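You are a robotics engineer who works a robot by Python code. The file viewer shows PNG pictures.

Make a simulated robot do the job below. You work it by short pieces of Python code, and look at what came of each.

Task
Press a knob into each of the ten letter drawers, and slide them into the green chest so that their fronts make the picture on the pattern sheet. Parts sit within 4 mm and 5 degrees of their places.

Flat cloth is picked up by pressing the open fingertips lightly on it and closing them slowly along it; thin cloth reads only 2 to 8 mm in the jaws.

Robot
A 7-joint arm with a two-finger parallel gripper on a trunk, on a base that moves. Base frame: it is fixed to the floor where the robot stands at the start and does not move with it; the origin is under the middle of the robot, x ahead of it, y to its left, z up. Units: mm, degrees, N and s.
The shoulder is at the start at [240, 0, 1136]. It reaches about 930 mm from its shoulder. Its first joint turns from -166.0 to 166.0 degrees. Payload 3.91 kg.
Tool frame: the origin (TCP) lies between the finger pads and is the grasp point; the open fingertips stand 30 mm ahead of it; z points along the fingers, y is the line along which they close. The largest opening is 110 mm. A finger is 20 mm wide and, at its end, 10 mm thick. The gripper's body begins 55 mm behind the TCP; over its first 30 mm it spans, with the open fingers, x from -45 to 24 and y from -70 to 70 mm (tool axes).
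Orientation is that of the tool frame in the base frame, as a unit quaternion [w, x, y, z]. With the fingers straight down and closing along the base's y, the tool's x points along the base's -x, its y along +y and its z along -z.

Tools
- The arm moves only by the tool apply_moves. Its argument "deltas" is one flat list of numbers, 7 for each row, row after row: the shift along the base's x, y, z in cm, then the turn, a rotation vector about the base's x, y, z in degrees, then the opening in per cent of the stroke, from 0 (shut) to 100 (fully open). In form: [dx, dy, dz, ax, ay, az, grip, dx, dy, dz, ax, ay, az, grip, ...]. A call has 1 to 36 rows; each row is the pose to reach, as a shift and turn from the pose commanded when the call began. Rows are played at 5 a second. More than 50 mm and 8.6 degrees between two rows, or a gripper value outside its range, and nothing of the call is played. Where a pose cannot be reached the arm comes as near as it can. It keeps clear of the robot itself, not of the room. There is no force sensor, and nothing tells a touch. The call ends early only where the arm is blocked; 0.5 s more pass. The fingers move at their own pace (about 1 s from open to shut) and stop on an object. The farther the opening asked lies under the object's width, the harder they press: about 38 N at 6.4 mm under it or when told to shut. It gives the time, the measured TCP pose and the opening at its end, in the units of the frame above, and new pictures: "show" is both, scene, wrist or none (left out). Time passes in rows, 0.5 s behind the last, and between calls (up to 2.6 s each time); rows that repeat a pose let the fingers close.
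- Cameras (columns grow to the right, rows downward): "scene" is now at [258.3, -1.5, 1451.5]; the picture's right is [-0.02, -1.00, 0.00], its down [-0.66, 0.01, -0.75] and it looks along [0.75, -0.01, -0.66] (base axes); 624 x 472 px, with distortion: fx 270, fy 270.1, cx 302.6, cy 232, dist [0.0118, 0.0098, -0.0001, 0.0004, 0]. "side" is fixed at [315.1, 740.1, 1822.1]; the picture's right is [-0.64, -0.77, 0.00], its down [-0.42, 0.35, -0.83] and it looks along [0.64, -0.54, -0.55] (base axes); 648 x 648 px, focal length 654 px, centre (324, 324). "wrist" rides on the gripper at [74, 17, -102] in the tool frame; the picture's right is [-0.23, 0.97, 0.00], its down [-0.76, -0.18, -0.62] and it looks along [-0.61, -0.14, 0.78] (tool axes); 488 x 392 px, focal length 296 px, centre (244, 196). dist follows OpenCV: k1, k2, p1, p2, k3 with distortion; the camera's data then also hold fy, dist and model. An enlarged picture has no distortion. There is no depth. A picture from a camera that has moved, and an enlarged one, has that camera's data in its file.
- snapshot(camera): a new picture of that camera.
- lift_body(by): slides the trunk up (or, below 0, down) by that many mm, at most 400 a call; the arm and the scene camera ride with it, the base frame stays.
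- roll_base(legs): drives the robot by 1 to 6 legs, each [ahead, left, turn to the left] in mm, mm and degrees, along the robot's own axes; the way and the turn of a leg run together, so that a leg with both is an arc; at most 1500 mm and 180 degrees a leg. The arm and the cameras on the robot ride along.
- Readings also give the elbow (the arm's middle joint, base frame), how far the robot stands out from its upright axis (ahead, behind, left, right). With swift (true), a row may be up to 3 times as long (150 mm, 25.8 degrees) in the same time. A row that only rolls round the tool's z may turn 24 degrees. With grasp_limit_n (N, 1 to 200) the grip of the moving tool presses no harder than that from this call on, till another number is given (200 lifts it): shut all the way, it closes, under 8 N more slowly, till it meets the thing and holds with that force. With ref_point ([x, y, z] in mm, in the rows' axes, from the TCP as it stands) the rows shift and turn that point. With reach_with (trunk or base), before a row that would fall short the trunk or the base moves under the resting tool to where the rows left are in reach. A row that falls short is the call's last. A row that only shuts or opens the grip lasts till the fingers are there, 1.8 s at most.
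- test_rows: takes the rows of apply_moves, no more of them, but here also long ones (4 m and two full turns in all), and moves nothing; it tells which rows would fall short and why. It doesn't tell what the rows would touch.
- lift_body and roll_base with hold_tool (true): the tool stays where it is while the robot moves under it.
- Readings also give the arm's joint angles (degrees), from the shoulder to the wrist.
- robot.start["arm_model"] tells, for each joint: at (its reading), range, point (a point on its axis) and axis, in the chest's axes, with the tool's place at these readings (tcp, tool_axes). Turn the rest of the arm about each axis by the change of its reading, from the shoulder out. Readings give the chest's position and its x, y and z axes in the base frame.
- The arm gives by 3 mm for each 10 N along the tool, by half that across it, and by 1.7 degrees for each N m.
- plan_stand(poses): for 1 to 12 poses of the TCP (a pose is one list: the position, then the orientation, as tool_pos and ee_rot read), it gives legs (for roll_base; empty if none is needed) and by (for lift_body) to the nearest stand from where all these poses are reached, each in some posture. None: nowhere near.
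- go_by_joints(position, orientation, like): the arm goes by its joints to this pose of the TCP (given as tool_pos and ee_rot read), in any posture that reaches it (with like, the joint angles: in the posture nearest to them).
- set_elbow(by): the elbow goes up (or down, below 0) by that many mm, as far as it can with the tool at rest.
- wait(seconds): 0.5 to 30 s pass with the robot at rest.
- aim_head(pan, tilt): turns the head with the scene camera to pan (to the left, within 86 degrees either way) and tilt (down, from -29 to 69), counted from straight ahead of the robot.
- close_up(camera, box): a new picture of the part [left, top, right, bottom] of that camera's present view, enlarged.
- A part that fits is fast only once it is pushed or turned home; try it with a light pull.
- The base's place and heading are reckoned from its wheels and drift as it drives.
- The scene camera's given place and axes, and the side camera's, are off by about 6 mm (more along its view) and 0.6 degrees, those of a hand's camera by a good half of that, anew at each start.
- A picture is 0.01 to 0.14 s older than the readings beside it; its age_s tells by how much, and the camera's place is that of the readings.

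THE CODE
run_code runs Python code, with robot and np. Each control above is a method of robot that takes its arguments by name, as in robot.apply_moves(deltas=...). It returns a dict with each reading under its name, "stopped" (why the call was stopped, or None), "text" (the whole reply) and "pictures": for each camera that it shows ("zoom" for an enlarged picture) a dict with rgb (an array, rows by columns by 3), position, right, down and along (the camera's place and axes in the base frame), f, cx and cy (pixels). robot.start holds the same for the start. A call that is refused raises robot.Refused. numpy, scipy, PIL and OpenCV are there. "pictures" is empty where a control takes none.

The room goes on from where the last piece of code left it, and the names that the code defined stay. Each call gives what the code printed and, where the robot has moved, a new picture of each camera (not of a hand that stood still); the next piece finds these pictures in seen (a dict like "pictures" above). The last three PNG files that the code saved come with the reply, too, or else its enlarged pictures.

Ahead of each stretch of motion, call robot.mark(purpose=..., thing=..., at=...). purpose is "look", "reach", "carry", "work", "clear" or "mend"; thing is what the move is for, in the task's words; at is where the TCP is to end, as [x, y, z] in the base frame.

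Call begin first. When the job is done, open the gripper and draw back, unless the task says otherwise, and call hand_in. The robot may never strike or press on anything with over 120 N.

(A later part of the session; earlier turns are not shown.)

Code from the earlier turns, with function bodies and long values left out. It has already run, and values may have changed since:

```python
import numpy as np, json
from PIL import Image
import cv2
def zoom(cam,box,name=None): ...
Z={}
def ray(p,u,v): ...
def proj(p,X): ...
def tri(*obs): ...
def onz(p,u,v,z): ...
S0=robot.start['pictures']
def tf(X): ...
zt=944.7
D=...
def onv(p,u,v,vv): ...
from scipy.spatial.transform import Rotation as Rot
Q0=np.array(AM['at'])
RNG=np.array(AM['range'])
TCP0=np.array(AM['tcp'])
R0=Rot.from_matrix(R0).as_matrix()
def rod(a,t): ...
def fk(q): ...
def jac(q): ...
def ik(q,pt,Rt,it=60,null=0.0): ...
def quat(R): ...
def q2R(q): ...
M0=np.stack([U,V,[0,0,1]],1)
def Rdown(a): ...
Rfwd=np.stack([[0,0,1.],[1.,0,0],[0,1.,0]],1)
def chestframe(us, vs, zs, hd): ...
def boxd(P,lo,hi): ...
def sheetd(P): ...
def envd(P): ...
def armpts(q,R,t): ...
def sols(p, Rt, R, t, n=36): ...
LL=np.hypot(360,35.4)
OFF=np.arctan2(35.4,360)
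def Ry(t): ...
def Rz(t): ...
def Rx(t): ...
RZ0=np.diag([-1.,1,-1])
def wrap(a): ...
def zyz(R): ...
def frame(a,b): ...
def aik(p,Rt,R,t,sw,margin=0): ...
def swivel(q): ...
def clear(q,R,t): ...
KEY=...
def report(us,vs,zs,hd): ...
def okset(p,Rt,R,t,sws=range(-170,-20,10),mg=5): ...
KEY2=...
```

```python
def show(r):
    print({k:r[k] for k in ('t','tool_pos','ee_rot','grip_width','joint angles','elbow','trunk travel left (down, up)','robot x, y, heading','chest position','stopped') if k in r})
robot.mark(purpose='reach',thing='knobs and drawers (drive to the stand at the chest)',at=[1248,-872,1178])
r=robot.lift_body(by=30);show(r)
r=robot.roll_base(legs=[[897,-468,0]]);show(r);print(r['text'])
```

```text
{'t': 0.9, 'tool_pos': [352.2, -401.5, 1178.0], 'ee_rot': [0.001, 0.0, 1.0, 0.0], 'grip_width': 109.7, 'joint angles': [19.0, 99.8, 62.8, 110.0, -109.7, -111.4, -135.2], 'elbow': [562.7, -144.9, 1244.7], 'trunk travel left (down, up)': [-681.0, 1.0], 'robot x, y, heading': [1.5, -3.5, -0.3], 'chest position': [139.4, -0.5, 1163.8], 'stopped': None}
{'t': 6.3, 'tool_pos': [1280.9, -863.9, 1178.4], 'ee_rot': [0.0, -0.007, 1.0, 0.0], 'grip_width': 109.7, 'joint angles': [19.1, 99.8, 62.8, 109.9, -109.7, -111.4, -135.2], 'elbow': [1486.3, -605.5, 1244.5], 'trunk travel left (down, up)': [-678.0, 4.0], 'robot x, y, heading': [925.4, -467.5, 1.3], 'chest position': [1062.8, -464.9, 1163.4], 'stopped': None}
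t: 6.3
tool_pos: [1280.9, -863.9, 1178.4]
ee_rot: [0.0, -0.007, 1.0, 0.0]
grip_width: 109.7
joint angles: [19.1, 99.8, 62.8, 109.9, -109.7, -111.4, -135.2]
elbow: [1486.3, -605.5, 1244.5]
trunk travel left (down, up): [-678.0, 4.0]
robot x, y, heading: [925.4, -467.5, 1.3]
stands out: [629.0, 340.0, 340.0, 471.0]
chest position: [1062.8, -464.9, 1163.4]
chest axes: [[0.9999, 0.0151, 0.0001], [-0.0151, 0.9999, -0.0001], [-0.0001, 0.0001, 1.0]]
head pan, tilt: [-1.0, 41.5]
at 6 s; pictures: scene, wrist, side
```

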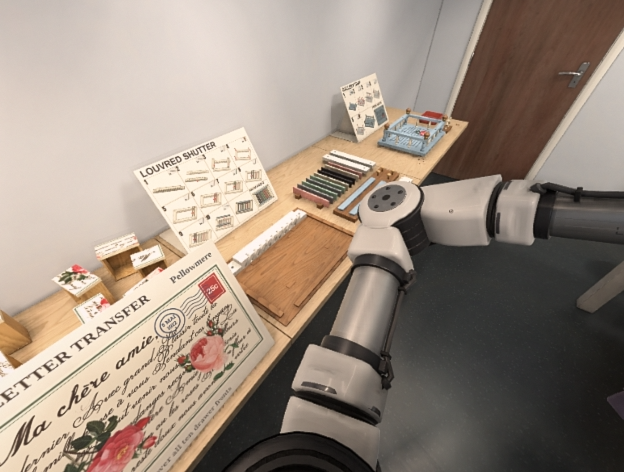

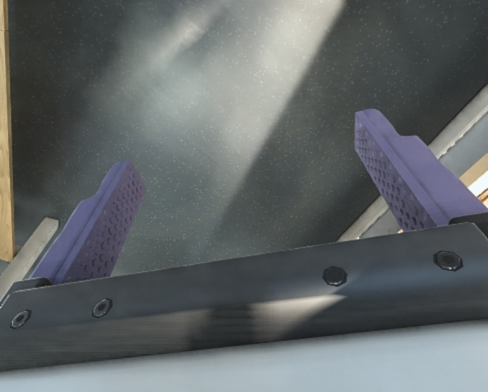

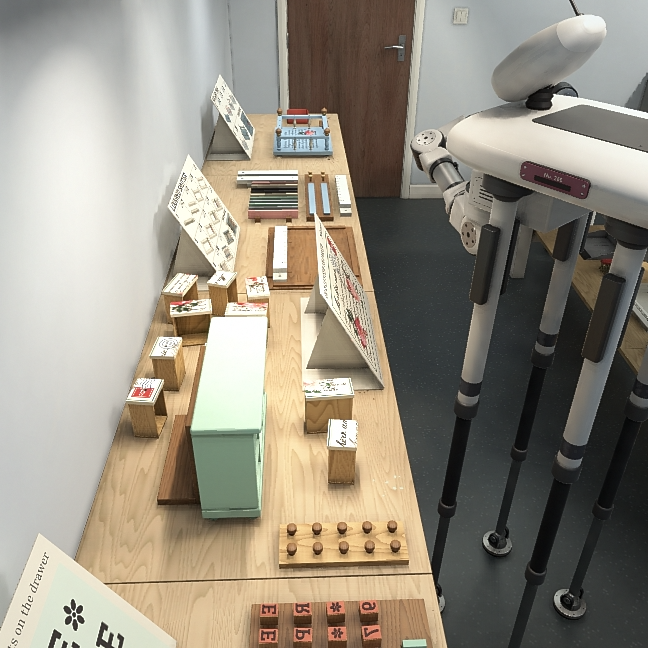

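```python
sd=seen['side']
Z['legs']=zoom('side',[400,380,648,648],'a.png')
Z['body']=zoom('side',[400,80,648,380],'b.png')
bp=np.array([925.4,-467.5,0]);Rb=Rz(np.radians(1.3))
for n,c in dict(FL=(436,598),FR=(497,543),RR=(570,603)).items():
    print(n,[Rb.T@(onz(sd,*c,z)-bp) for z in (20,50)])
for n,cs in dict(FL=[(503,195),(484,300),(467,400),(449,510)],RL=[(632,240),(570,462),(535,577)],FR=[(572,215),(545,345),(519,455)]).items():
    for c in cs:
        o,d=ray(sd,*c);o=Rb.T@(o-bp);d=Rb.T@d
        print(n,c,[ (o+d*(z-o[2])/d[2]) for z in (300,600,900,1200)])
```

```text
FL [array([102.1, 165.9,  20. ]), array([ 90.7, 183.5,  50. ])]
FR [array([ 102.3, -141.9,   20. ]), array([  90.9, -119.2,   50. ])]
RR [array([-177.3, -127.5,   20. ]), array([-184. , -105.1,   50. ])]
FL (503, 195) [array([ 1507.9, -2044.7,   300. ]), array([ 1095.8, -1401. ,   600. ]), array([ 683.8, -757.4,  900. ]), array([ 271.7, -113.7, 1200. ])]
FL (484, 300) [array([ 830. , -967.9,  300. ]), array([ 551.6, -536.5,  600. ]), array([ 273.1, -105. ,  900. ]), array([  -5.3,  326.4, 1200. ])]
FL (467, 400) [array([ 442.9, -359.9,  300. ]), array([240.7, -48.3, 600. ]), array([ 38.6, 263.3, 900. ]), array([-163.6,  574.9, 1200. ])]
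FL (449, 510) [array([160.5,  79.7, 300. ]), array([ 14. , 304.6, 600. ]), array([-132.5,  529.6,  900. ]), array([-279. ,  754.5, 1200. ])]
RL (632, 240) [array([  692.7, -2045.3,   300. ]), array([  441.3, -1401.5,   600. ]), array([ 189.9, -757.8,  900. ]), array([ -61.5, -114. , 1200. ])]
RL (570, 462) [array([  31.6, -363.9,  300. ]), array([-89.5, -51.5, 600. ]), array([-210.6,  260.9,  900. ]), array([-331.7,  573.2, 1200. ])]
RL (535, 577) [array([-137.1,   83.8,  300. ]), array([-225. ,  307.9,  600. ]), array([-312.8,  532.1,  900. ]), array([-400.6,  756.2, 1200. ])]
FR (572, 215) [array([ 1073.9, -2094.7,   300. ]), array([  747.4, -1441.2,   600. ]), array([ 420.9, -787.6,  900. ]), array([  94.4, -134.1, 1200. ])]
FR (545, 345) [array([ 452.3, -869.3,  300. ]), array([ 248.3, -457.3,  600. ]), array([ 44.3, -45.3, 900. ]), array([-159.7,  366.7, 1200. ])]
FR (519, 455) [array([ 157.6, -267.5,  300. ]), array([ 11.7,  25.9, 600. ]), array([-134.3,  319.3,  900. ]), array([-280.2,  612.7, 1200. ])]
at 6 s; pictures: a.png, b.png
```

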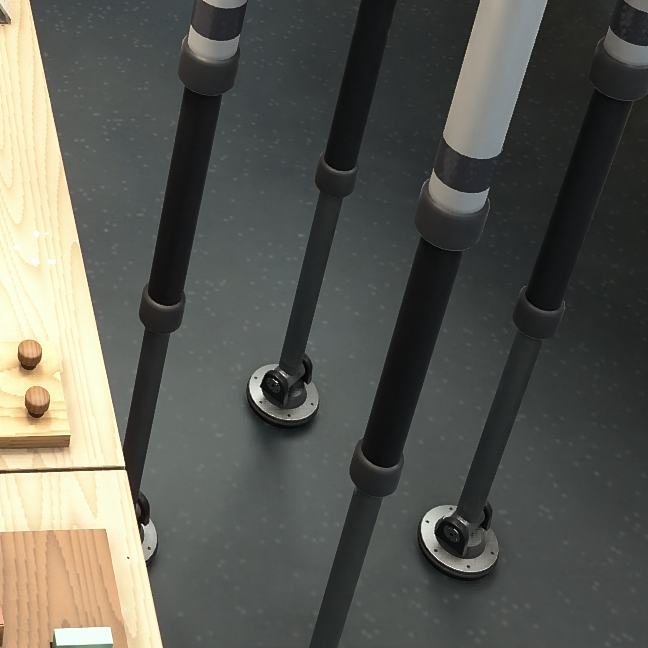

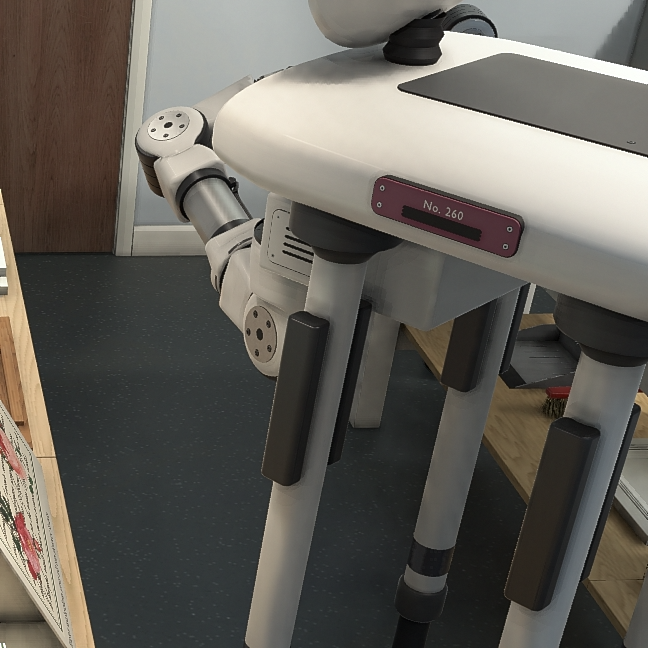

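```python
sc1=seen['scene']
Z['sheet2']=zoom('scene',[0,220,300,472],'a.png')
for n,c,z in [('sheetTR',(215,244),1106.5),('sheetBR',(274,343),844)]:
    print(n,tf(onz(sc1,*c,z)))
print('edge',[tf(onz(sc1,u,v,840)) for u,v in [(292,334),(468,122),(190,450)]])
for vv in (1100,1150,1200,1250,1300,1400,1600):
    try:
        r=robot.plan_stand(poses=[list(map(float,M0@np.array([1200,vv,1150])))+quat(M0@Rdown(-90))])
        x=np.array([925.4,-467.5,0]);h=1.3
        L=r.get('legs')
        if L is None: print(vv,r['text']);continue
        for a,l,t in L:
            x=x+Rz(np.radians(h+t/2))@[a,l,0];h+=t
        print(vv,L,r.get('by'),tf(x),h-52.5)
    except Exception as e: print(vv,e)
```

```text
sheetTR [1421.1  721.3 1106.5]
sheetBR [1426.7  594.5  844. ]
edge [array([1472.4,  575.7,  840. ]), array([3302.8,  587.5,  840. ]), array([1183.4,  584.3,  840. ])]
1100 [[150.0, 75.0, 0.0], [0.0, 0.0, 30.0]] 0.0 [1088.7  344.9    0. ] -21.2
1150 [[150.0, 150.0, 0.0], [0.0, 0.0, 60.0]] 0.0 [1041.7  403.3    0. ] 8.799999999999997
1200 [[225.0, 75.0, 0.0], [0.0, 0.0, 60.0]] 0.0 [1147.1  391.9    0. ] 8.799999999999997
1250 [[225.0, 75.0, 0.0], [0.0, 0.0, 60.0]] 0.0 [1147.1  391.9    0. ] 8.799999999999997
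1300 legs: None
by: None
1400 legs: None
by: None
1600 legs: None
by: None
at 6 s; pictures: scene, wrist, side, a.png
```

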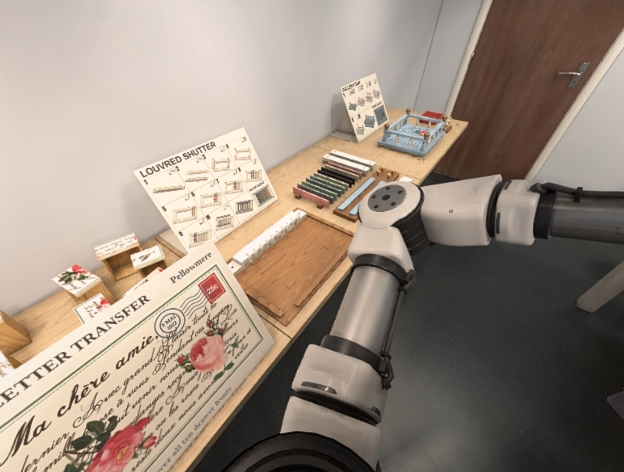

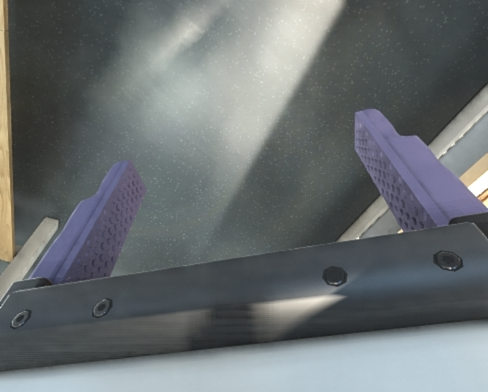

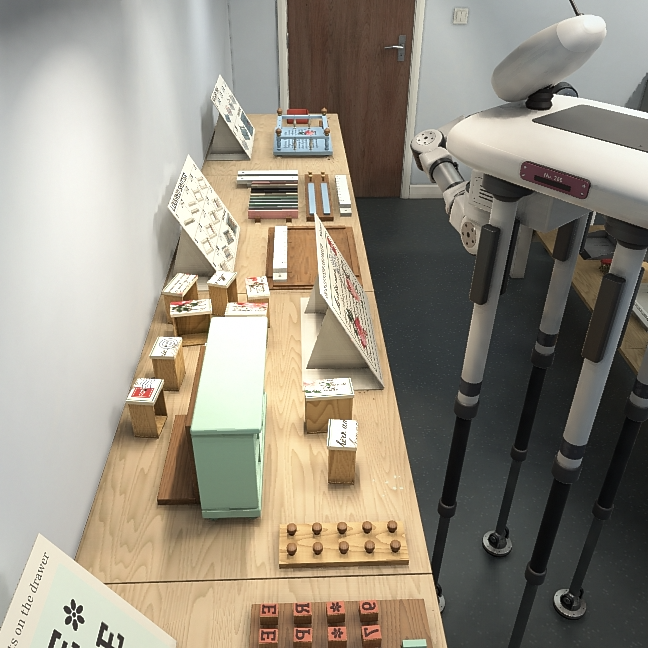

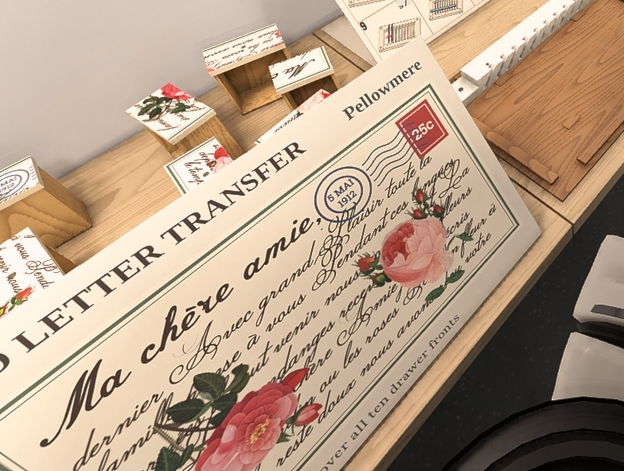

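```python
def clear(q,R,t):
    ua,fa,ps=armpts(q,R,t)
    c=min(envd(ua).min()-55,envd(fa).min()-50,envd(ps[3:4]).min()-75)
    P=(np.r_[ua[1:],fa]-t)@R
    tr=min(np.hypot(P[:,0],np.abs(P[:,1])-150).min()-35-55, boxd(P,[-280,-150,-2000],[0,150,300]).min()-55, boxd(P,[-350,-220,170],[170,220,400]).min()-55)
    return c,tr
print(list(KEY2))
for hd in (20,30,40,50,60):
  h=np.radians(hd);vb=561-55-(140*np.cos(h)+150*np.sin(h));vs=vb+240*np.cos(h)
  for us in (1120,1160,1200,1240,1280):
        R,t=chestframe(us,vs,1164,hd)
        print(hd,us,round(vs),[len(okset(p,Rt,R,t)) for p,Rt in KEY2.values()])
```

```text
['BLpre', 'BLin', 'BRpre', 'BRin', 'MRpre', 'TRpre', 'TLin', 'roses', '25c', 'ecris', 'here', 'tray_far']
20 1120 549 [0, 0, 0, 0, 0, 0, 0, 4, 6, 0, 0, 10]
20 1160 549 [0, 0, 0, 0, 0, 0, 1, 4, 7, 0, 0, 13]
20 1200 549 [0, 1, 0, 0, 0, 0, 2, 4, 6, 0, 0, 14]
20 1240 549 [0, 3, 0, 0, 0, 0, 4, 4, 7, 0, 0, 0]
20 1280 549 [1, 11, 0, 0, 0, 0, 8, 4, 6, 0, 1, 0]
30 1120 518 [1, 3, 0, 1, 0, 0, 5, 5, 7, 4, 5, 11]
30 1160 518 [1, 5, 0, 1, 0, 0, 7, 4, 7, 5, 5, 14]
30 1200 518 [3, 11, 0, 2, 0, 1, 13, 4, 7, 5, 6, 0]
30 1240 518 [6, 11, 0, 2, 1, 1, 13, 4, 6, 5, 6, 0]
30 1280 518 [13, 12, 1, 2, 1, 1, 14, 4, 7, 5, 6, 0]
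40 1120 486 [5, 10, 0, 4, 0, 0, 13, 6, 8, 5, 5, 12]
40 1160 486 [7, 10, 0, 4, 1, 0, 13, 6, 8, 5, 5, 14]
40 1200 486 [13, 11, 0, 5, 1, 1, 13, 6, 7, 5, 6, 0]
40 1240 486 [13, 12, 2, 6, 2, 1, 14, 5, 8, 5, 6, 0]
40 1280 486 [13, 13, 3, 7, 3, 2, 14, 5, 0, 6, 7, 0]
50 1120 455 [13, 10, 1, 7, 3, 0, 14, 7, 9, 6, 6, 14]
50 1160 455 [13, 11, 3, 8, 3, 4, 14, 7, 7, 6, 6, 14]
50 1200 455 [13, 11, 3, 10, 5, 4, 14, 7, 0, 6, 6, 0]
50 1240 455 [13, 13, 6, 10, 5, 6, 14, 6, 0, 6, 7, 0]
50 1280 455 [13, 13, 8, 10, 9, 9, 14, 6, 0, 6, 7, 0]
60 1120 426 [13, 11, 5, 10, 6, 0, 14, 8, 9, 6, 6, 14]
60 1160 426 [13, 11, 6, 10, 7, 9, 14, 8, 0, 6, 6, 0]
60 1200 426 [13, 12, 9, 10, 9, 13, 14, 7, 0, 6, 6, 0]
60 1240 426 [13, 13, 12, 10, 14, 13, 14, 7, 0, 6, 7, 0]
60 1280 426 [13, 13, 13, 10, 14, 14, 14, 7, 0, 6, 8, 0]
at 6 s; pictures: none, as the robot has not moved
```

```python
Z['s2']=zoom('scene',[40,225,175,325],'a.png')
for k,(p,c) in D.items():
    if k in('fam','roses','Ma'): print(k,[tf(onz(p,u,v,zt)) for u,v in c])
for n,c in dict(fam=[(125,110),(168,81),(216,112),(172,145)],roses=[(202,54),(276,22),(285,44),(208,74)],Ma=[(268,72),(323,45),(334,71)]).items():
    print(n,[tf(onz(Z['sheet2'],u,v,zt)) for u,v in c])
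print('first scene view', [tf(onz(Z['s_dr1'],u,v,zt)) for u,v in [(195,105),(293,80),(332,98),(234,125)]])
```

```text
fam [array([1189.1, 1103.2,  944.7]), array([1203. , 1002.8,  944.7]), array([1260.1, 1010.7,  944.7]), array([1247.2, 1113.1,  944.7])]
roses [array([1303. , 1143.2,  944.7]), array([1289.6, 1087.6,  944.7]), array([1384.7, 1059.4,  944.7]), array([1401.7, 1116. ,  944.7])]
Ma [array([1347.6, 1030.1,  944.7]), array([1327.9,  976.2,  944.7]), array([1398.5,  951.7,  944.7]), array([1415.8, 1007.4,  944.7])]
fam [array([1186.8, 1102.3,  944.7]), array([1242.5, 1113.6,  944.7]), array([1258.1, 1003.4,  944.7]), array([1201.3,  992.8,  944.7])]
roses [array([1295. , 1132.3,  944.7]), array([1397.6, 1115.2,  944.7]), array([1380.2, 1055.7,  944.7]), array([1282.3, 1083.2,  944.7])]
Ma [array([1335.7, 1019.6,  944.7]), array([1413.6, 1008.3,  944.7]), array([1393.6,  946.9,  944.7])]
first scene view [array([1275.7, 1133.5,  944.7]), array([1370.8, 1105.4,  944.7]), array([1356.2, 1052.1,  944.7]), array([1260.2, 1078.3,  944.7])]
at 6 s; pictures: a.png
```

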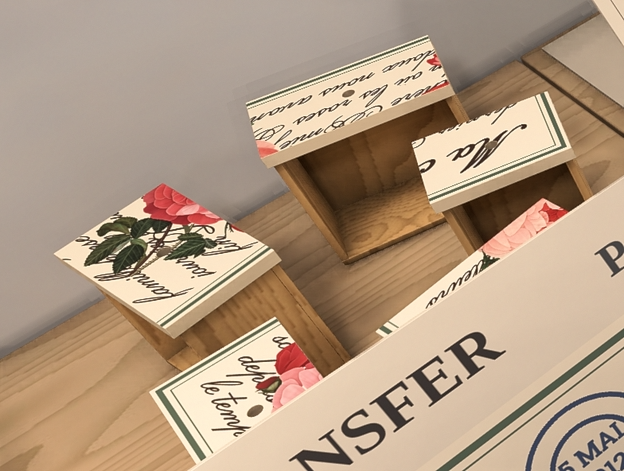

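```python
def leg_to(cur,ub,vb,hd):
    x=M0@np.array([ub,vb,0.])-np.array([cur[0],cur[1],0]);t=wrap(52.5+hd-cur[2]);tr=np.radians(t)
    d=Rz(-np.radians(cur[2])-tr/2)@x/np.sinc(tr/2/np.pi);return [float(d[0]),float(d[1]),float(t)]
lg=leg_to([925.4,-467.5,1.3],1262,305,35);print(lg)
robot.mark(purpose='reach',thing='knobs and drawers (drive to the stand at the chest)',at=[float(v) for v in M0@np.array([1389,823,1178])])
r=robot.roll_base(legs=[lg]);show(r);print(r['text'])
print(tf(r['robot x, y, heading']),tf(r['tool_pos']),tf(r['elbow']))
```

```text
[160.39914278321396, -247.65490869467126, 86.19999999999999]
{'t': 10.6, 'tool_pos': [1598.7, -194.3, 1178.9], 'ee_rot': [0.0, -0.694, 0.72, 0.0], 'grip_width': 109.7, 'joint angles': [19.1, 99.9, 62.8, 109.9, -109.7, -111.4, -135.2], 'elbow': [1346.8, 26.5, 1240.1], 'trunk travel left (down, up)': [-678.0, 4.0], 'robot x, y, heading': [1181.6, -533.4, 88.1], 'chest position': [1190.1, -392.9, 1163.2], 'stopped': None}
t: 10.6
tool_pos: [1598.7, -194.3, 1178.9]
ee_rot: [0.0, -0.694, 0.72, 0.0]
grip_width: 109.7
joint angles: [19.1, 99.9, 62.8, 109.9, -109.7, -111.4, -135.2]
elbow: [1346.8, 26.5, 1240.1]
trunk travel left (down, up): [-678.0, 4.0]
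robot x, y, heading: [1181.6, -533.4, 88.1]
stands out: [629.0, 340.0, 340.0, 471.0]
chest position: [1190.1, -392.9, 1163.2]
chest axes: [[0.0344, 0.9994, -0.0001], [-0.9994, 0.0344, -0.0002], [-0.0002, 0.0001, 1.0]]
head pan, tilt: [-1.0, 41.5]
cut short: leg 1
[1262.1  296.1   88.1] [1386.6  819.1 1178.9] [1052.4  840.9 1240.1]
at 11 s; pictures: scene, wrist, side
```

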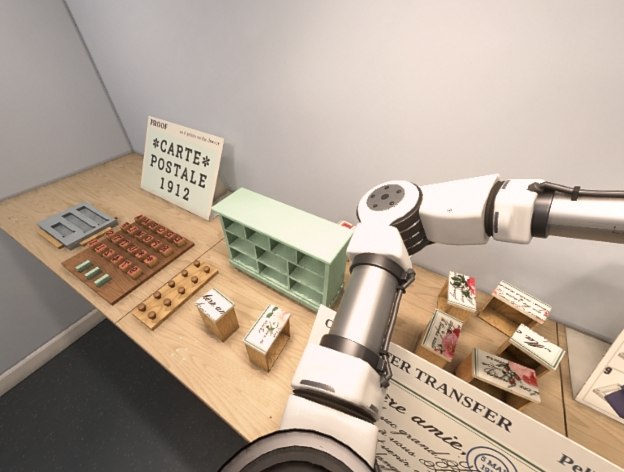

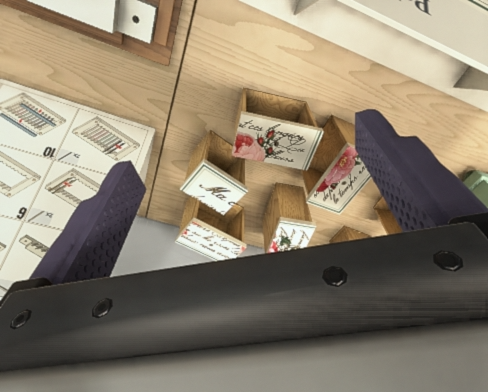

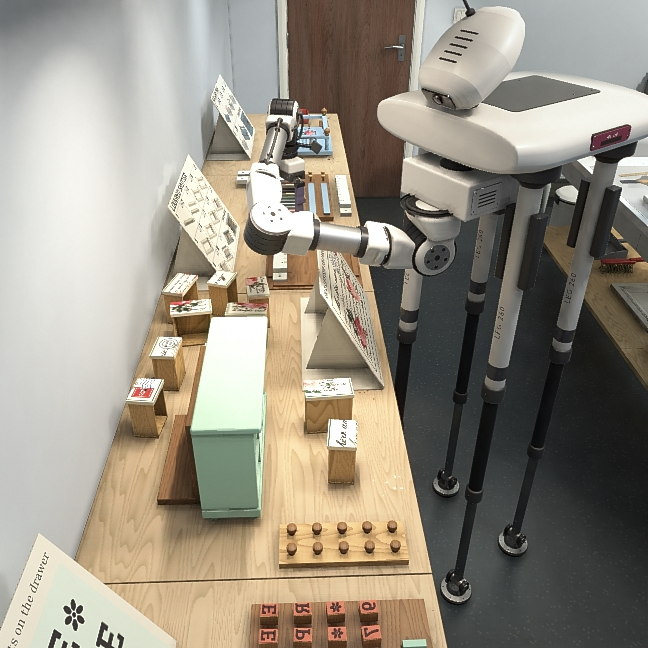

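```python
print({k:v for k,v in r.items() if k not in('pictures','text')})
sd2=seen['side'];sc2=seen['scene'];w0=seen['wrist'];RLAST=r
Z['legs2']=zoom('side',[340,200,560,620],'a.png')
bp=np.array([1181.6,-533.4,0]);Rb=Rz(np.radians(88.1))
for n,c in dict(FL=(456,590),RR=(446,485),RL=(513,543)).items():
    print(n,[Rb.T@(onz(sd2,*c,z)-bp) for z in (20,)],tf(onz(sd2,*c,20)))
z2=zoom('side',[280,200,400,400]);d=np.abs(z2['rgb'].astype(int)-Z['side_sheet']['rgb']).sum(2)
Image.fromarray(np.clip(d*2,0,255).astype('uint8')).save('b.png')
Z['hand']=zoom('side',[235,85,335,265],'c.png')
```

```text
{'stopped': None, 't': 10.6, 'tool_pos': [1598.7, -194.3, 1178.9], 'ee_rot': [0.0, -0.694, 0.72, 0.0], 'grip_width': 109.7, 'joint angles': [19.1, 99.9, 62.8, 109.9, -109.7, -111.4, -135.2], 'elbow': [1346.8, 26.5, 1240.1], 'trunk travel left (down, up)': [-678.0, 4.0], 'robot x, y, heading': [1181.6, -533.4, 88.1], 'stands out': [629.0, 340.0, 340.0, 471.0], 'chest position': [1190.1, -392.9, 1163.2], 'chest axes': [[0.0344, 0.9994, -0.0001], [-0.9994, 0.0344, -0.0002], [-0.0002, 0.0001, 1.0]], 'head pan, tilt': [-1.0, 41.5], 'cut short': 'leg 1'}
FL [array([159.9, 184.4,  20. ])] [1019.1  318.8   20. ]
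RR [array([-133.3, -132.4,   20. ])] [1447.3  264.8   20. ]
RL [array([-120.4,  180.9,   20. ])] [1185.1   92.9   20. ]
at 11 s; pictures: a.png, b.png, c.png
```

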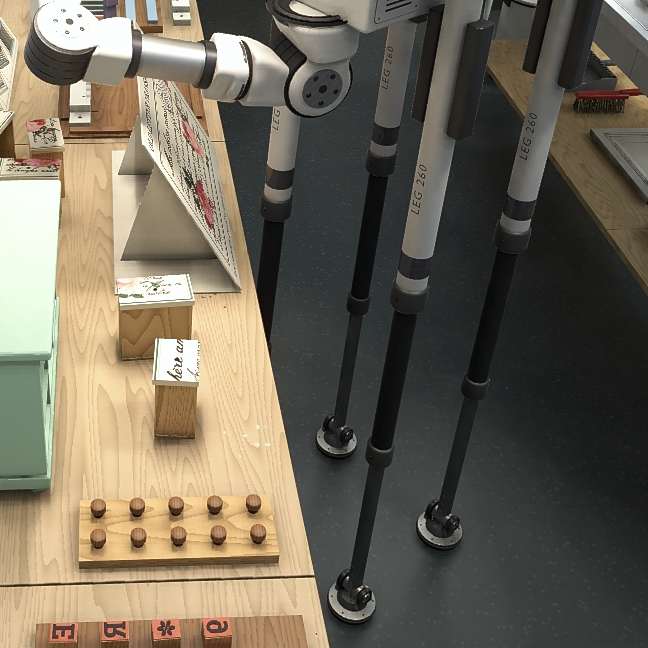

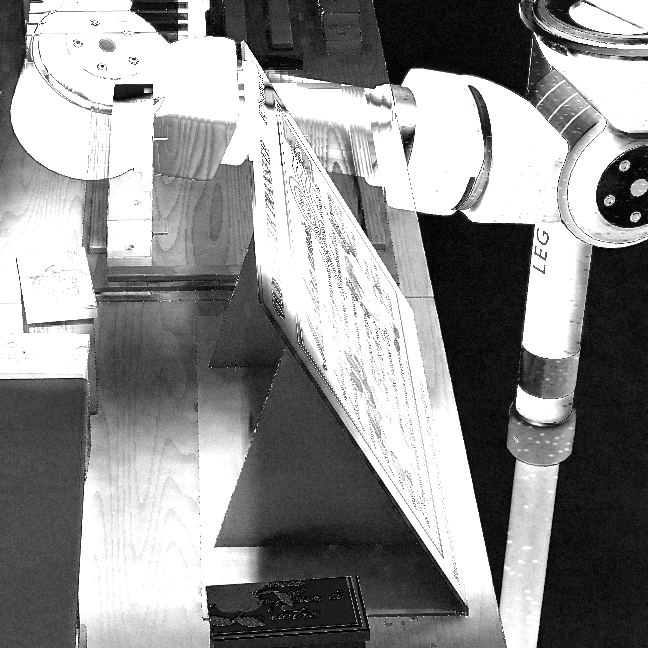

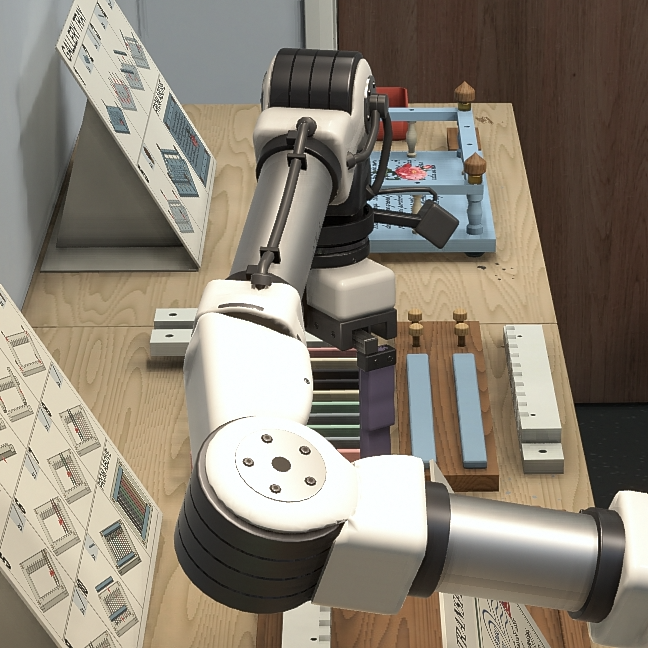

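```python
import time
SIZE={'wrist':(488,392),'scene':(624,472),'side':(648,648)}
def mosaic(cam,box=None,k=3):
    W,H=SIZE[cam]
    if box is None: box=[0,0,W,H]
    x0,y0,x1,y1=box;nx=int(np.ceil((x1-x0)*k/W*1.04-0.05));ny=int(np.ceil((y1-y0)*k/H*1.04-0.05))
    out=None
    for j in range(ny):
        for i in range(nx):
            b=[np.floor(x0+(x1-x0)*i/nx)-1,np.floor(y0+(y1-y0)*j/ny)-1,np.ceil(x0+(x1-x0)*(i+1)/nx)+1,np.ceil(y0+(y1-y0)*(j+1)/ny)+1]
            b=[max(b[0],0),max(b[1],0),min(b[2],W),min(b[3],H)]
            p=zoom(cam,b)
            if out is None:
                f0={'wrist':296.3,'scene':270.,'side':654.1}[cam];c0={'wrist':(244,196),'scene':(302.6,232),'side':(324,324)}[cam]
                out={a:p[a] for a in('position','right','down','along')};out['f']=f0*k;out['cx']=(c0[0]-x0)*k;out['cy']=(c0[1]-y0)*k
                w,h=int((x1-x0)*k),int((y1-y0)*k);img=np.zeros((h,w,3),np.uint8);out['cam']=cam
            s=out['f']/p['f']
            # continuous coords: pixel centre i is at i+0.5
            A=np.array([[s,0,out['cx']-s*p['cx']+0.5*s-0.5],[0,s,out['cy']-s*p['cy']+0.5*s-0.5]])
            im=cv2.warpAffine(p['rgb'],A,(w,h),flags=cv2.INTER_CUBIC,borderMode=cv2.BORDER_REPLICATE);m=cv2.warpAffine(np.ones(p['rgb'].shape[:2],np.uint8),A,(w,h),flags=cv2.INTER_NEAREST)
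            img[m>0]=im[m>0]
    out['rgb']=img;return out
def save(p,n='a.png',maxw=1000):
    im=Image.fromarray(p['rgb'] if isinstance(p,dict) else p)
    if im.width>maxw: im=im.resize((maxw,int(im.height*maxw/im.width)),Image.LANCZOS)
    im.save(n)
t0=time.time()
VIEWS=[]
def addview(p,r):
    p['tp']=np.array(r['tool_pos']);p['tq']=np.array(r['ee_rot']);VIEWS.append(p);return p
W0=addview(mosaic('wrist',[0,0,488,290],3),RLAST);print(time.time()-t0)
SCa=mosaic('scene',[120,170,370,390],4)
SCb=mosaic('scene',[400,255,580,420],5)
save(W0,'a.png');save(SCa,'b.png');save(SCb,'c.png')
print({k:v for k,v in W0.items() if k!='rgb'})
```

```text
6.0322582721710205
{'position': array([1578.4, -268.3, 1278.6]), 'right': array([-1. ,  0.3, -0. ]), 'down': array([0.2, 0.8, 0.6]), 'along': array([ 0.2,  0.6, -0.8]), 'f': 888.9000000000001, 'cx': 732, 'cy': 588, 'cam': 'wrist', 'tp': array([1598.7, -194.3, 1178.9]), 'tq': array([ 0. , -0.7,  0.7,  0. ])}
at 11 s; pictures: a.png, b.png, c.png
```

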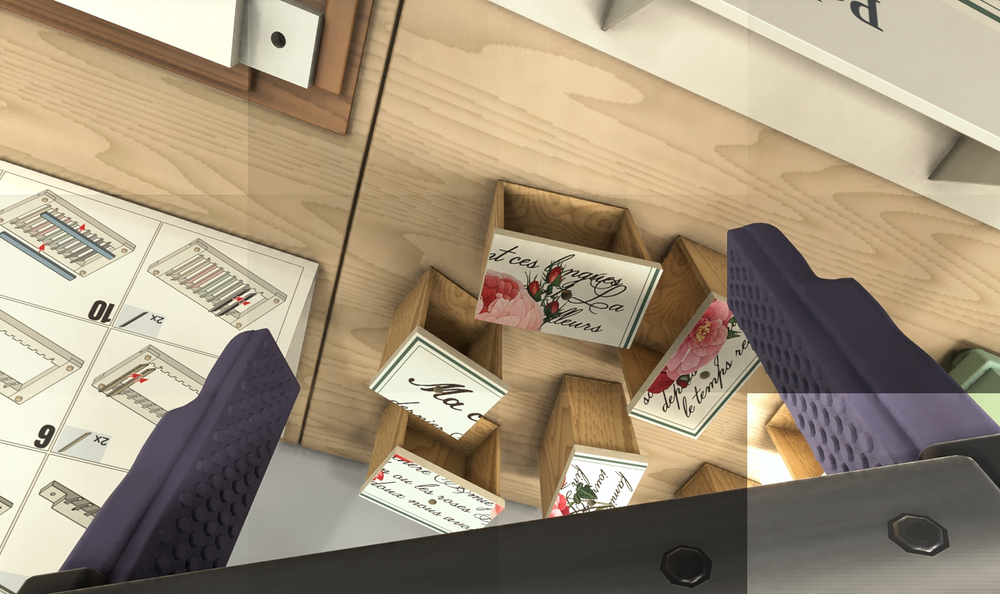

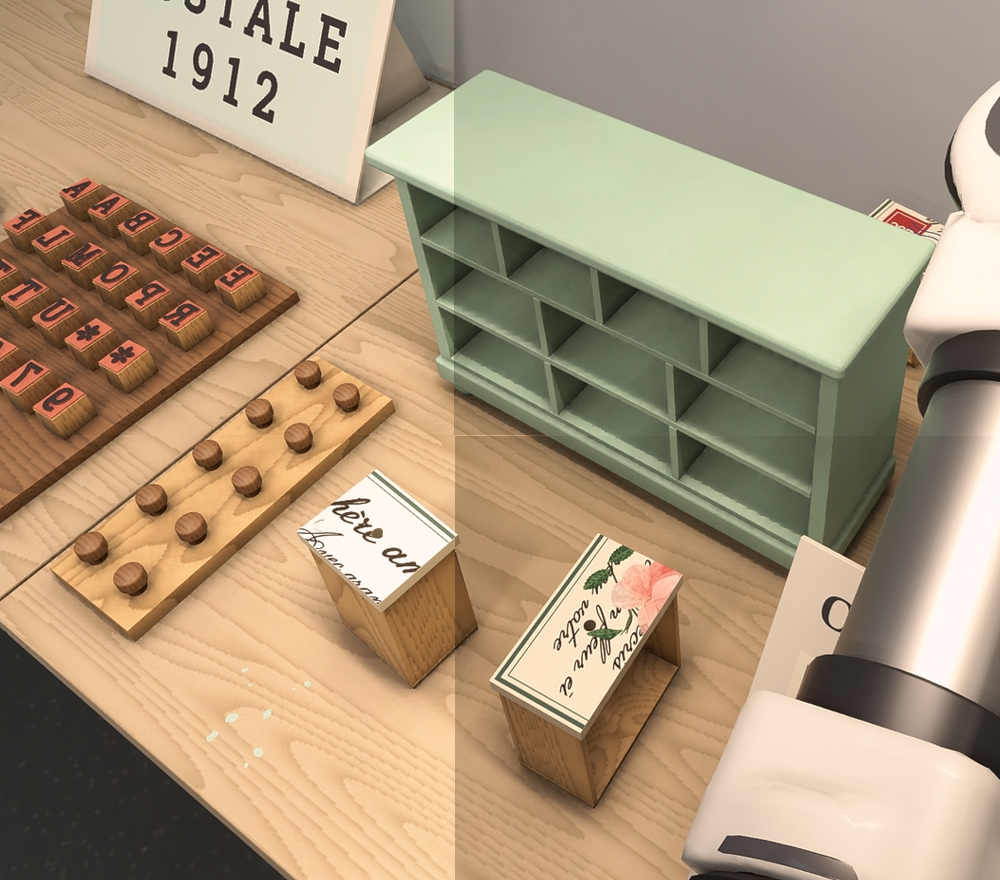

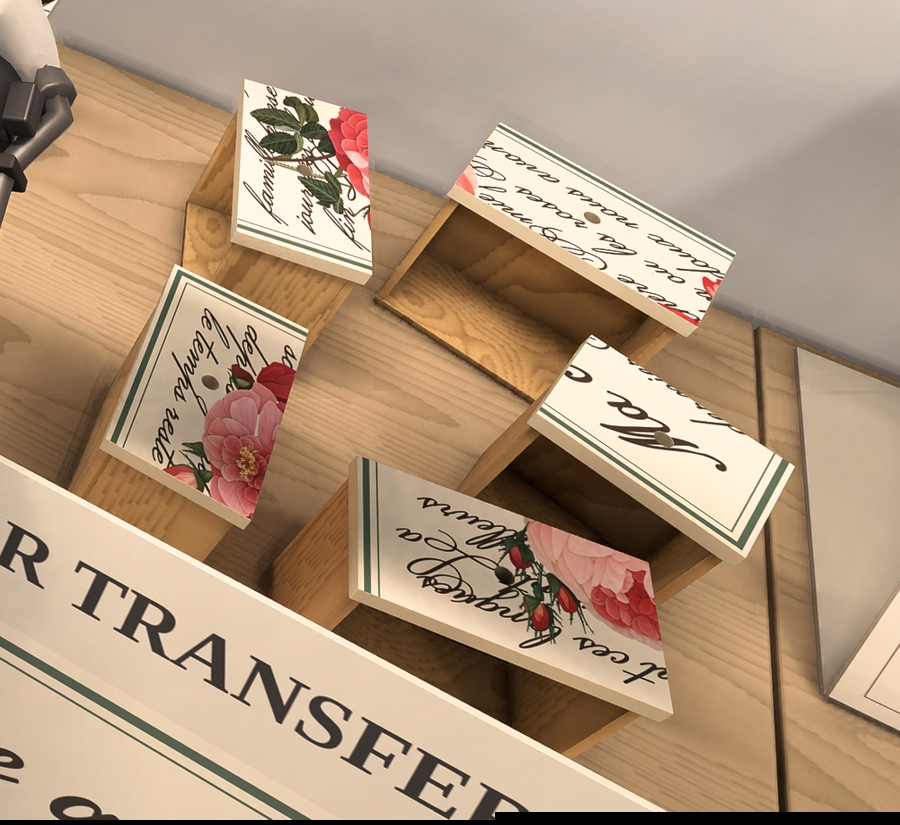

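```python
np.set_printoptions(precision=2,suppress=True,linewidth=160)
def camR(p): return np.stack([p['right'],p['down'],p['along']],1)
def intool(p,tp,tq):
    R=q2R(tq);return R.T@(p['position']-np.array(tp)),R.T@camR(p)
for p,tp,tq in [(S0['wrist'],robot.start['tool_pos'],robot.start['ee_rot']),(w0,RLAST['tool_pos'],RLAST['ee_rot']),(RLAST['pictures'].get('wrist',W0),RLAST['tool_pos'],RLAST['ee_rot'])]:
    a,b=intool(p,tp,tq);print(p['position'],a,np.round(b.T,4).tolist())
for i in range(3):
    s=robot.snapshot(camera='wrist');print(s['text'][:400].replace('\n',' | '),s['pictures']['wrist']['position'])
Rc=np.array(RLAST['chest axes']).T;p,R,ps,ax=fk(RLAST['joint angles']);print(Rc@p+RLAST['chest position'],RLAST['tool_pos'],Rc@ps[3]+RLAST['chest position'])
Z['fing']=zoom('wrist',[60,90,440,300],'a.png')
tp=np.array(RLAST['tool_pos']);Rt=q2R(RLAST['ee_rot'])
print(proj(Z['fing'],[tp+Rt@np.array(v) for v in [(10,-55,30),(-10,-55,30),(10,55,30),(-10,55,30),(10,65,30)]]))
```

```text
[ 275.8 -383.9 1250.3] [  75.1    17.8  -102.35] [[-0.2271, 0.9739, 0.0002], [-0.7628, -0.1778, -0.6217], [-0.6054, -0.1413, 0.7832]]
[1578.4 -268.3 1278.6] [ 74.7   17.57 -99.7 ] [[-0.2239, 0.9746, 0.0009], [-0.7631, -0.1748, -0.6223], [-0.6062, -0.1401, 0.7829]]
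[1578.4 -268.3 1278.6] [ 74.7   17.57 -99.7 ] [[-0.2239, 0.9746, 0.0009], [-0.7631, -0.1748, -0.6223], [-0.6062, -0.1401, 0.7829]]
taken [1578.4 -268.3 1278.6]
taken [1578.4 -268.3 1278.6]
taken [1578.4 -268.3 1278.6]
[1598.87 -195.68 1178.52] [1598.7, -194.3, 1178.9] [1349.26   24.06 1240.98]
[[ 94.82 150.26]
 [115.79 189.38]
 [379.74  90.93]
 [379.51 139.  ]
 [408.89  84.86]]
at 11 s; pictures: a.png
```

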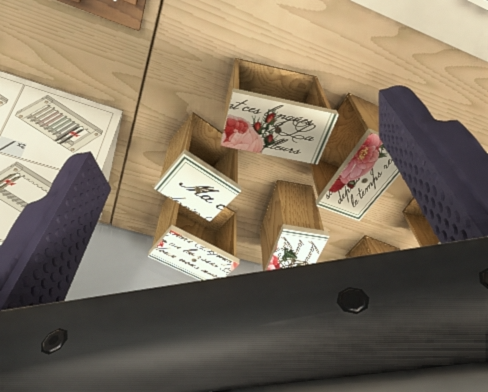

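```python
np.set_printoptions(precision=1,suppress=True,linewidth=160)
kn_px=[(307,370),(259,409),(206,451),(150,495),(90,543),(346,394),(299,434),(246,478),(190,524),(130,574)]
print(np.array([tf(onz(SCa,u,v,870.5)) for u,v in kn_px]))
kn_sd=[(89,352),(207,349),(325,346),(442,342),(560,339),(89,264),(204,261),(318,258),(432,254),(546,251)]
print(np.array([np.r_[tf(x[0]),x[1][0]] for x in [tri((SCa,*a),(Z['kn'],*b)) for a,b in zip(kn_px,kn_sd)]]))
print('here',tf(onz(SCa,377,533,zt)),'ecris',tf(onz(SCa,590,626,zt)))
print('chest top',[tf(onz(SCa,u,v,1076)) for u,v in [(367,150),(487,70),(843,362),(935,244)]])
s=W0['rgb'].shape[1]/1000
for n,a,b in [('fleurs',(504,575),(567,295)),('temps',(210,382),(705,375)),('roses',(592,217),(432,502)),('Ma',(664,439),(441,391))]:
    X,e=tri((SCb,*a),(W0,b[0]*s,b[1]*s));print(n,tf(X),e,tf(onz(SCb,*a,zt)),tf(onz(W0,b[0]*s,b[1]*s,zt)))
print('fam',tf(onz(SCb,305,169,zt)))
print('wall',[tf(onz(SCb,u,v,840)) for u,v in [(62,43),(756,320)]],[tf(onz(W0,u*s,v*s,840)) for u,v in [(300,445),(540,505)]])
print('sheet top',[tf(onz(SCb,u,v,1107)) for u,v in [(0,455),(665,810)]],tf(onz(SCa,803,536,1107)))
print('louvre',tf(onz(SCb,797,347,842)),tf(onz(SCb,823,693,842)))
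```

```text
[[541.6 782.4 870.5]
 [543.6 737.7 870.5]
 [544.7 692.4 870.5]
 [545.6 648.1 870.5]
 [547.  603.8 870.5]
 [584.4 783.1 870.5]
 [586.2 739.1 870.5]
 [587.2 693.7 870.5]
 [587.9 649.4 870.5]
 [589.  605.2 870.5]]
[[539.1 794.6 867.4  10.4]
 [540.2 749.4 866.2   9.9]
 [541.  703.7 865.3   9.8]
 [541.9 658.5 865.    9.3]
 [542.7 613.1 864.1   8.5]
 [581.6 795.1 866.8   9.9]
 [582.8 750.1 865.8   9. ]
 [583.5 704.4 865.1   9. ]
 [584.4 659.1 864.9   8.5]
 [585.1 613.8 864.3   7.8]]
here [745.9 689.7 944.7] ecris [884.1 714.6 944.7]
chest top [array([ 617.3,  833.4, 1076. ]), array([ 613.7,  943.6, 1076. ]), array([ 952.8,  846.9, 1076. ]), array([ 950.5,  954.3, 1076. ])]
fleurs [1307.1  901.6  938.9] [1.0091330157239378, 1.009133015723908] [1305.2  896.2  944.7] [1308.4  900.   944.7]
temps [1194.3  918.2  942.3] [1.6974863394208042, 1.697486339420504] [1194.2  914.3  944.7] [1194.8  918.8  944.7]
roses [1324.5 1113.6  937.4] [3.0551614768732844, 3.0551614768734794] [1320.9 1101.   944.7] [1325.8 1110.2  944.7]
Ma [1355.6 1001.6  939.1] [2.383074753624166, 2.3830747536238297] [1352.9  993.4  944.7] [1355.9 1000.3  944.7]
fam [1204.8 1054.4  944.7]
wall [array([1076.5, 1178. ,  840. ]), array([1436.7, 1191.3,  840. ])] [array([1443. , 1195.3,  840. ]), array([1189.6, 1184.2,  840. ])]
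sheet top [array([1126.8,  735.6, 1107. ]), array([1284.3,  740.9, 1107. ])] [ 999.1  730.8 1107. ]
louvre [1453.  1182.5  842. ] [1458.8  992.6  842. ]
at 11 s; pictures: none, as the robot has not moved
```

```python
from scipy.spatial.transform import Slerp
# working frame W: X_base = MW @ X_w + OW
MW=M0@Rz(np.radians(2.1));OW=M0@np.array([880,844,0.])-MW@np.array([880,850,0.])
def toW(X): return (np.array(X,float)-OW)@MW
def toB(X): return np.array(X,float)@MW.T+OW
def Wp(p):
    o=dict(p);o['position']=toW(p['position'])
    for k in('right','down','along'):o[k]=MW.T@p[k]
    return o
SCaW,SCbW,W0W=Wp(SCa),Wp(SCb),Wp(W0)
KN=np.array([onz(SCaW,u,v,870.5) for u,v in kn_px]);print(KN)
print([onz(SCaW,u,v,1076) for u,v in [(367,150),(487,70),(843,362),(935,244)]],[onz(SCbW,u,v,840) for u,v in [(62,43),(756,320)]],[onz(SCbW,u,v,1107) for u,v in [(0,455),(665,810)]],onz(SCaW,803,536,1107))
# drawers: centre, direction of picture-up (deg), width
DR={'here':[onz(SCaW,377,533,zt),83,76],'ecris':[onz(SCaW,590,626,zt),3,101],'fleurs':[onz(SCbW,504,575,zt),-84,101],'temps':[onz(SCbW,210,382,zt),-4,101],'roses':[onz(SCbW,592,217,zt),-105,101],'Ma':[onz(SCbW,664,439,zt),-108,76],'fam':[onz(SCbW,305,169,zt),187,101],
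 'ie':[np.array([1045,1092,zt]),84,76],'25c':[np.array([890,1110,zt]),-97,76],'pend':[np.array([1025,950,zt]),5,101]}
for k,v in DR.items():print(k,v)
ST={}
def upd(r):
    global RLAST
    RLAST=r;ST['q']=np.array(r['joint angles']);ST['p']=toW(r['tool_pos']);ST['R']=MW.T@q2R(r['ee_rot']);ST['cR']=MW.T@np.array(r['chest axes']).T;ST['ct']=toW(r['chest position']);ST['g']=r['grip_width']
upd(RLAST);ST['cp']=ST['p'].copy();ST['cRot']=ST['R'].copy();ST['cg']=100
def yaw(R): return np.degrees(np.arctan2(R[1,0],R[0,0]))
def Rdt(a,tilt=0):  # hand down, camera side at a, body leaning towards the camera side by tilt
    return Rdown(a)@Ry(-np.radians(tilt))
def path(wps,v=45,w=7.5,blend=60,acc=16,start=None,vend=None):
    """wps: list of (pos,R,grip[,blend]); returns rows of (p,R,g)"""
    P=[(ST['cp'],ST['cRot'],ST['cg']) if start is None else start]+[(np.array(x[0],float),x[1],x[2]) for x in wps]
    BL=[0]+[x[3] if len(x)>3 else blend for x in wps]
    def lerp(a,b,t): return (a[0]+(b[0]-a[0])*t,Rot.from_rotvec(Rot.from_matrix(b[1]@a[1].T).as_rotvec()*t).as_matrix()@a[1],a[2]+(b[2]-a[2])*t)
    def dist(a,b): return max(np.linalg.norm(b[0]-a[0]),np.degrees(Rot.from_matrix(b[1]@a[1].T).magnitude())*v/w)
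    pts=[P[0]];cur=P[0]
    def line(a,b):
        n=max(2,int(dist(a,b)/4));return [lerp(a,b,t) for t in np.linspace(0,1,n)[1:]]
    for i in range(1,len(P)):
        if i<len(P)-1 and BL[i]>0:
            d0,d1=dist(P[i-1],P[i]),dist(P[i],P[i+1])
            a=lerp(P[i],P[i-1],min(BL[i]/max(d0,1e-6),0.5 if i>1 else 0.9));b=lerp(P[i],P[i+1],min(BL[i]/max(d1,1e-6),0.5 if i<len(P)-2 else 0.9))
            pts+=line(cur,a)+[lerp(lerp(a,P[i],t),lerp(P[i],b,t),t) for t in np.linspace(0,1,25)[1:]];cur=b
        else: pts+=line(cur,P[i]);cur=P[i]
    s=np.r_[0,np.cumsum([dist(a,b)+1e-9 for a,b in zip(pts[:-1],pts[1:])])];S=s[-1]
    ss=np.linspace(0,S,2001);sm=(ss[1:]+ss[:-1])/2
    vel=np.minimum(v,np.minimum(np.sqrt(2*acc*sm),np.sqrt(2*(vend or acc)*(S-sm))));tt=np.r_[0,np.cumsum(np.diff(ss)/vel)]
    n=int(np.ceil(tt[-1]));rows=[]
    for k in range(1,n+1):
        x=np.interp(tt[-1]*k/n,tt,ss);i=min(np.searchsorted(s,x,'right')-1,len(pts)-2);rows.append(lerp(pts[i],pts[i+1],min(1,(x-s[i])/(s[i+1]-s[i]))))
    return rows
def deltas(rows):
    d=[]
    for p,R,g in rows: d+=list(MW@(p-ST['cp'])/10)+list(MW@np.degrees(Rot.from_matrix(R@ST['cRot'].T).as_rotvec()))+[min(100,max(0,g))]
    return [float(round(x,4)) for x in d]
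def boxpts(lo,hi,n=(4,6,3)):
    return np.stack(np.meshgrid(*[np.linspace(a,b,k) for a,b,k in zip(lo,hi,n)],indexing='ij'),-1).reshape(-1,3)
an=np.linspace(0,2*np.pi,16,endpoint=False)
BODY=np.r_[boxpts([-45,-70,-85],[24,70,-55]),boxpts([-45,-60,-125],[35,60,-85]),boxpts([58,-3,-130],[100,40,-85],(3,3,3)),np.concatenate([np.stack([r_*np.cos(an),r_*np.sin(an),0*an+z_],1) for r_,z_ in [(48,-130),(48,-160),(58,-185),(58,-230)]])]
def fingpts(g):
    h=g*0.55;return np.concatenate([boxpts([-10,s*h,5],[10,s*(h+10),30],(2,2,2)) for s in(1,-1)]+[boxpts([-12,s*h,-55],[12,s*(h+17),5],(2,2,3)) for s in(1,-1)])
def drawd(P,skip=()):
    d=np.full(P.shape[:-1],1e3)
    for k,(c,a,wd) in DR.items():
        if k in skip: continue
        Q=(P-np.r_[c[:2],0])@Rz(np.radians(a));d=np.minimum(d,np.minimum(boxd(Q,[-29,-wd/2,840],[29,wd/2,c[2]]),boxd(Q,[-10,-10,840],[10,10,c[2]+19])))
    return d
def envs(P,skip=()):
    return dict(sheet=np.minimum(sheetd(P),boxd(P,[1080,700,840],[1340,780,1020])),chest=boxd(P,[612,849,840],[955,985,1077]),table=P[...,2]-840,wall=1177-P[...,1],louvre=boxd(P,[1462,975,840],[1900,1177,1110]),drawers=drawd(P,skip))
def emulate(rows,q=None,skip=(),held=None,verbose=True,ign=()):
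    q=ST['q'].copy() if q is None else q;R,t=ST['cR'],ST['ct'];worst={};qs=[];err=0;prev=None
    for i,(p,Rt,g) in enumerate(rows):
        sub=[(p,Rt)] if prev is None else [((p+prev[0])/2,Rot.from_matrix([Rt,prev[1]]).mean().as_matrix()),(p,Rt)]
        prev=(p,Rt)
        for pp,RR in sub:
            q,e=ik(q,R.T@(pp-t),R.T@RR);err=max(err,e)
            ua,fa,ps=armpts(q,R,t)
            parts={'arm':(np.r_[ua[1:],fa[:-1]],50),'elbow':(ps[3:4],75),'hand':(BODY@RR.T+pp,0),'fing':(fingpts(g)@RR.T+pp,0)}
            if held is not None: parts['held']=(held@RR.T+pp,0)
            for n,(P,rad) in parts.items():
                for k,d in envs(P,skip).items():
                    if (n,k) in ign: continue
                    d=d.min()-rad
                    if d<worst.get((n,k),(1e9,))[0]: worst[(n,k)]=(round(float(d)),i)
            d=clear(q,R,t)[1]
            if d<worst.get(('arm','self'),(1e9,))[0]: worst[('arm','self')]=(round(float(d)),i)
        qs.append(q)
    qs=np.array(qs)
    if verbose: print(len(rows),'rows, ik err',round(err,1),'end q',qs[-1],'swivel',round(swivel(qs[0])),round(swivel(qs[-1])),'\n min',qs.min(0),'max',qs.max(0),'\n near:',{k:v for k,v in worst.items() if v[0]<45})
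    return qs,worst
print(ST['p'],yaw(ST['R']),swivel(ST['q']),ST['cR']@[100,0,0]+ST['ct'])
rows=path([([1100,930,1190],Rdt(-75),80),([700,740,1160],Rdt(-110),50),([570,640,1000],Rdt(-130),35)],blend=150)
qs,_=emulate(rows);print(qs[::3])
print(robot.test_rows(deltas=deltas(rows))['text'])
```

```text
[[539.6 800.8 870.5]
 [539.9 756.1 870.5]
 [539.4 710.8 870.5]
 [538.6 666.5 870.5]
 [538.4 622.2 870.5]
 [582.4 800.  870.5]
 [582.5 756.  870.5]
 [581.9 710.5 870.5]
 [580.9 666.2 870.5]
 [580.4 622.  870.5]]
[array([ 617.1,  849. , 1076. ]), array([ 617.5,  959.3, 1076. ]), array([ 952.9,  850.2, 1076. ]), array([ 954.5,  957.7, 1076. ])] [array([1088.6, 1176.5,  840. ]), array([1449. , 1176.7,  840. ])] [array([1122.7,  732.6, 1107. ]), array([1280.3,  732.1, 1107. ])] [ 994.9  732.5 1107. ]
here [array([740.4, 700.7, 944.7]), 83, 76]
ecris [array([879.3, 720.6, 944.7]), 3, 101]
fleurs [array([1306.8,  886.6,  944.7]), -84, 101]
temps [array([1196.6,  908.8,  944.7]), -4, 101]
roses [array([1330. , 1090.7,  944.7]), -105, 101]
Ma [array([1358.1,  982. ,  944.7]), -108, 76]
fam [array([1212.3, 1048.4,  944.7]), 187, 101]
ie [array([1045. , 1092. ,  944.7]), 84, 76]
25c [array([ 890. , 1110. ,  944.7]), -97, 76]
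pend [array([1025. ,  950. ,  944.7]), 5, 101]
[1385.4  806.5 1178.9] -56.7068209508498 -97.65309923920843 [1112.3  491.4 1163.2]
24 rows, ik err 0.0 end q [ -83.9   81.6   75.    88.8  -81.  -104.6   70.8] swivel -98 -107 
 min [ -83.9   81.6   59.6   88.8 -110.5 -114.8 -133.5] max [  17.8   99.5   75.   112.9  -81.  -104.6   70.8] 
 near: {('arm', 'self'): (38, 23)}
[[  17.8   99.5   62.3  110.2 -109.7 -112.  -133.5]
 [   2.2   97.7   59.6  112.9 -110.5 -114.2 -114.4]
 [ -16.2   98.3   60.   111.  -110.  -114.2  -85.8]
 [ -35.1   97.8   60.1  111.4 -109.7 -114.2  -56.8]
 [ -54.2   96.5   60.4  112.5 -108.7 -114.2  -27.7]
 [ -68.3   94.3   62.4  107.1 -103.3 -114.8    4.4]
 [ -77.2   88.7   66.5   99.7  -92.8 -113.4   36.2]
 [ -83.    82.9   73.2   91.8  -83.1 -106.9   63.8]]
every row is in reach
at 11 s; pictures: scene, wrist, side
```

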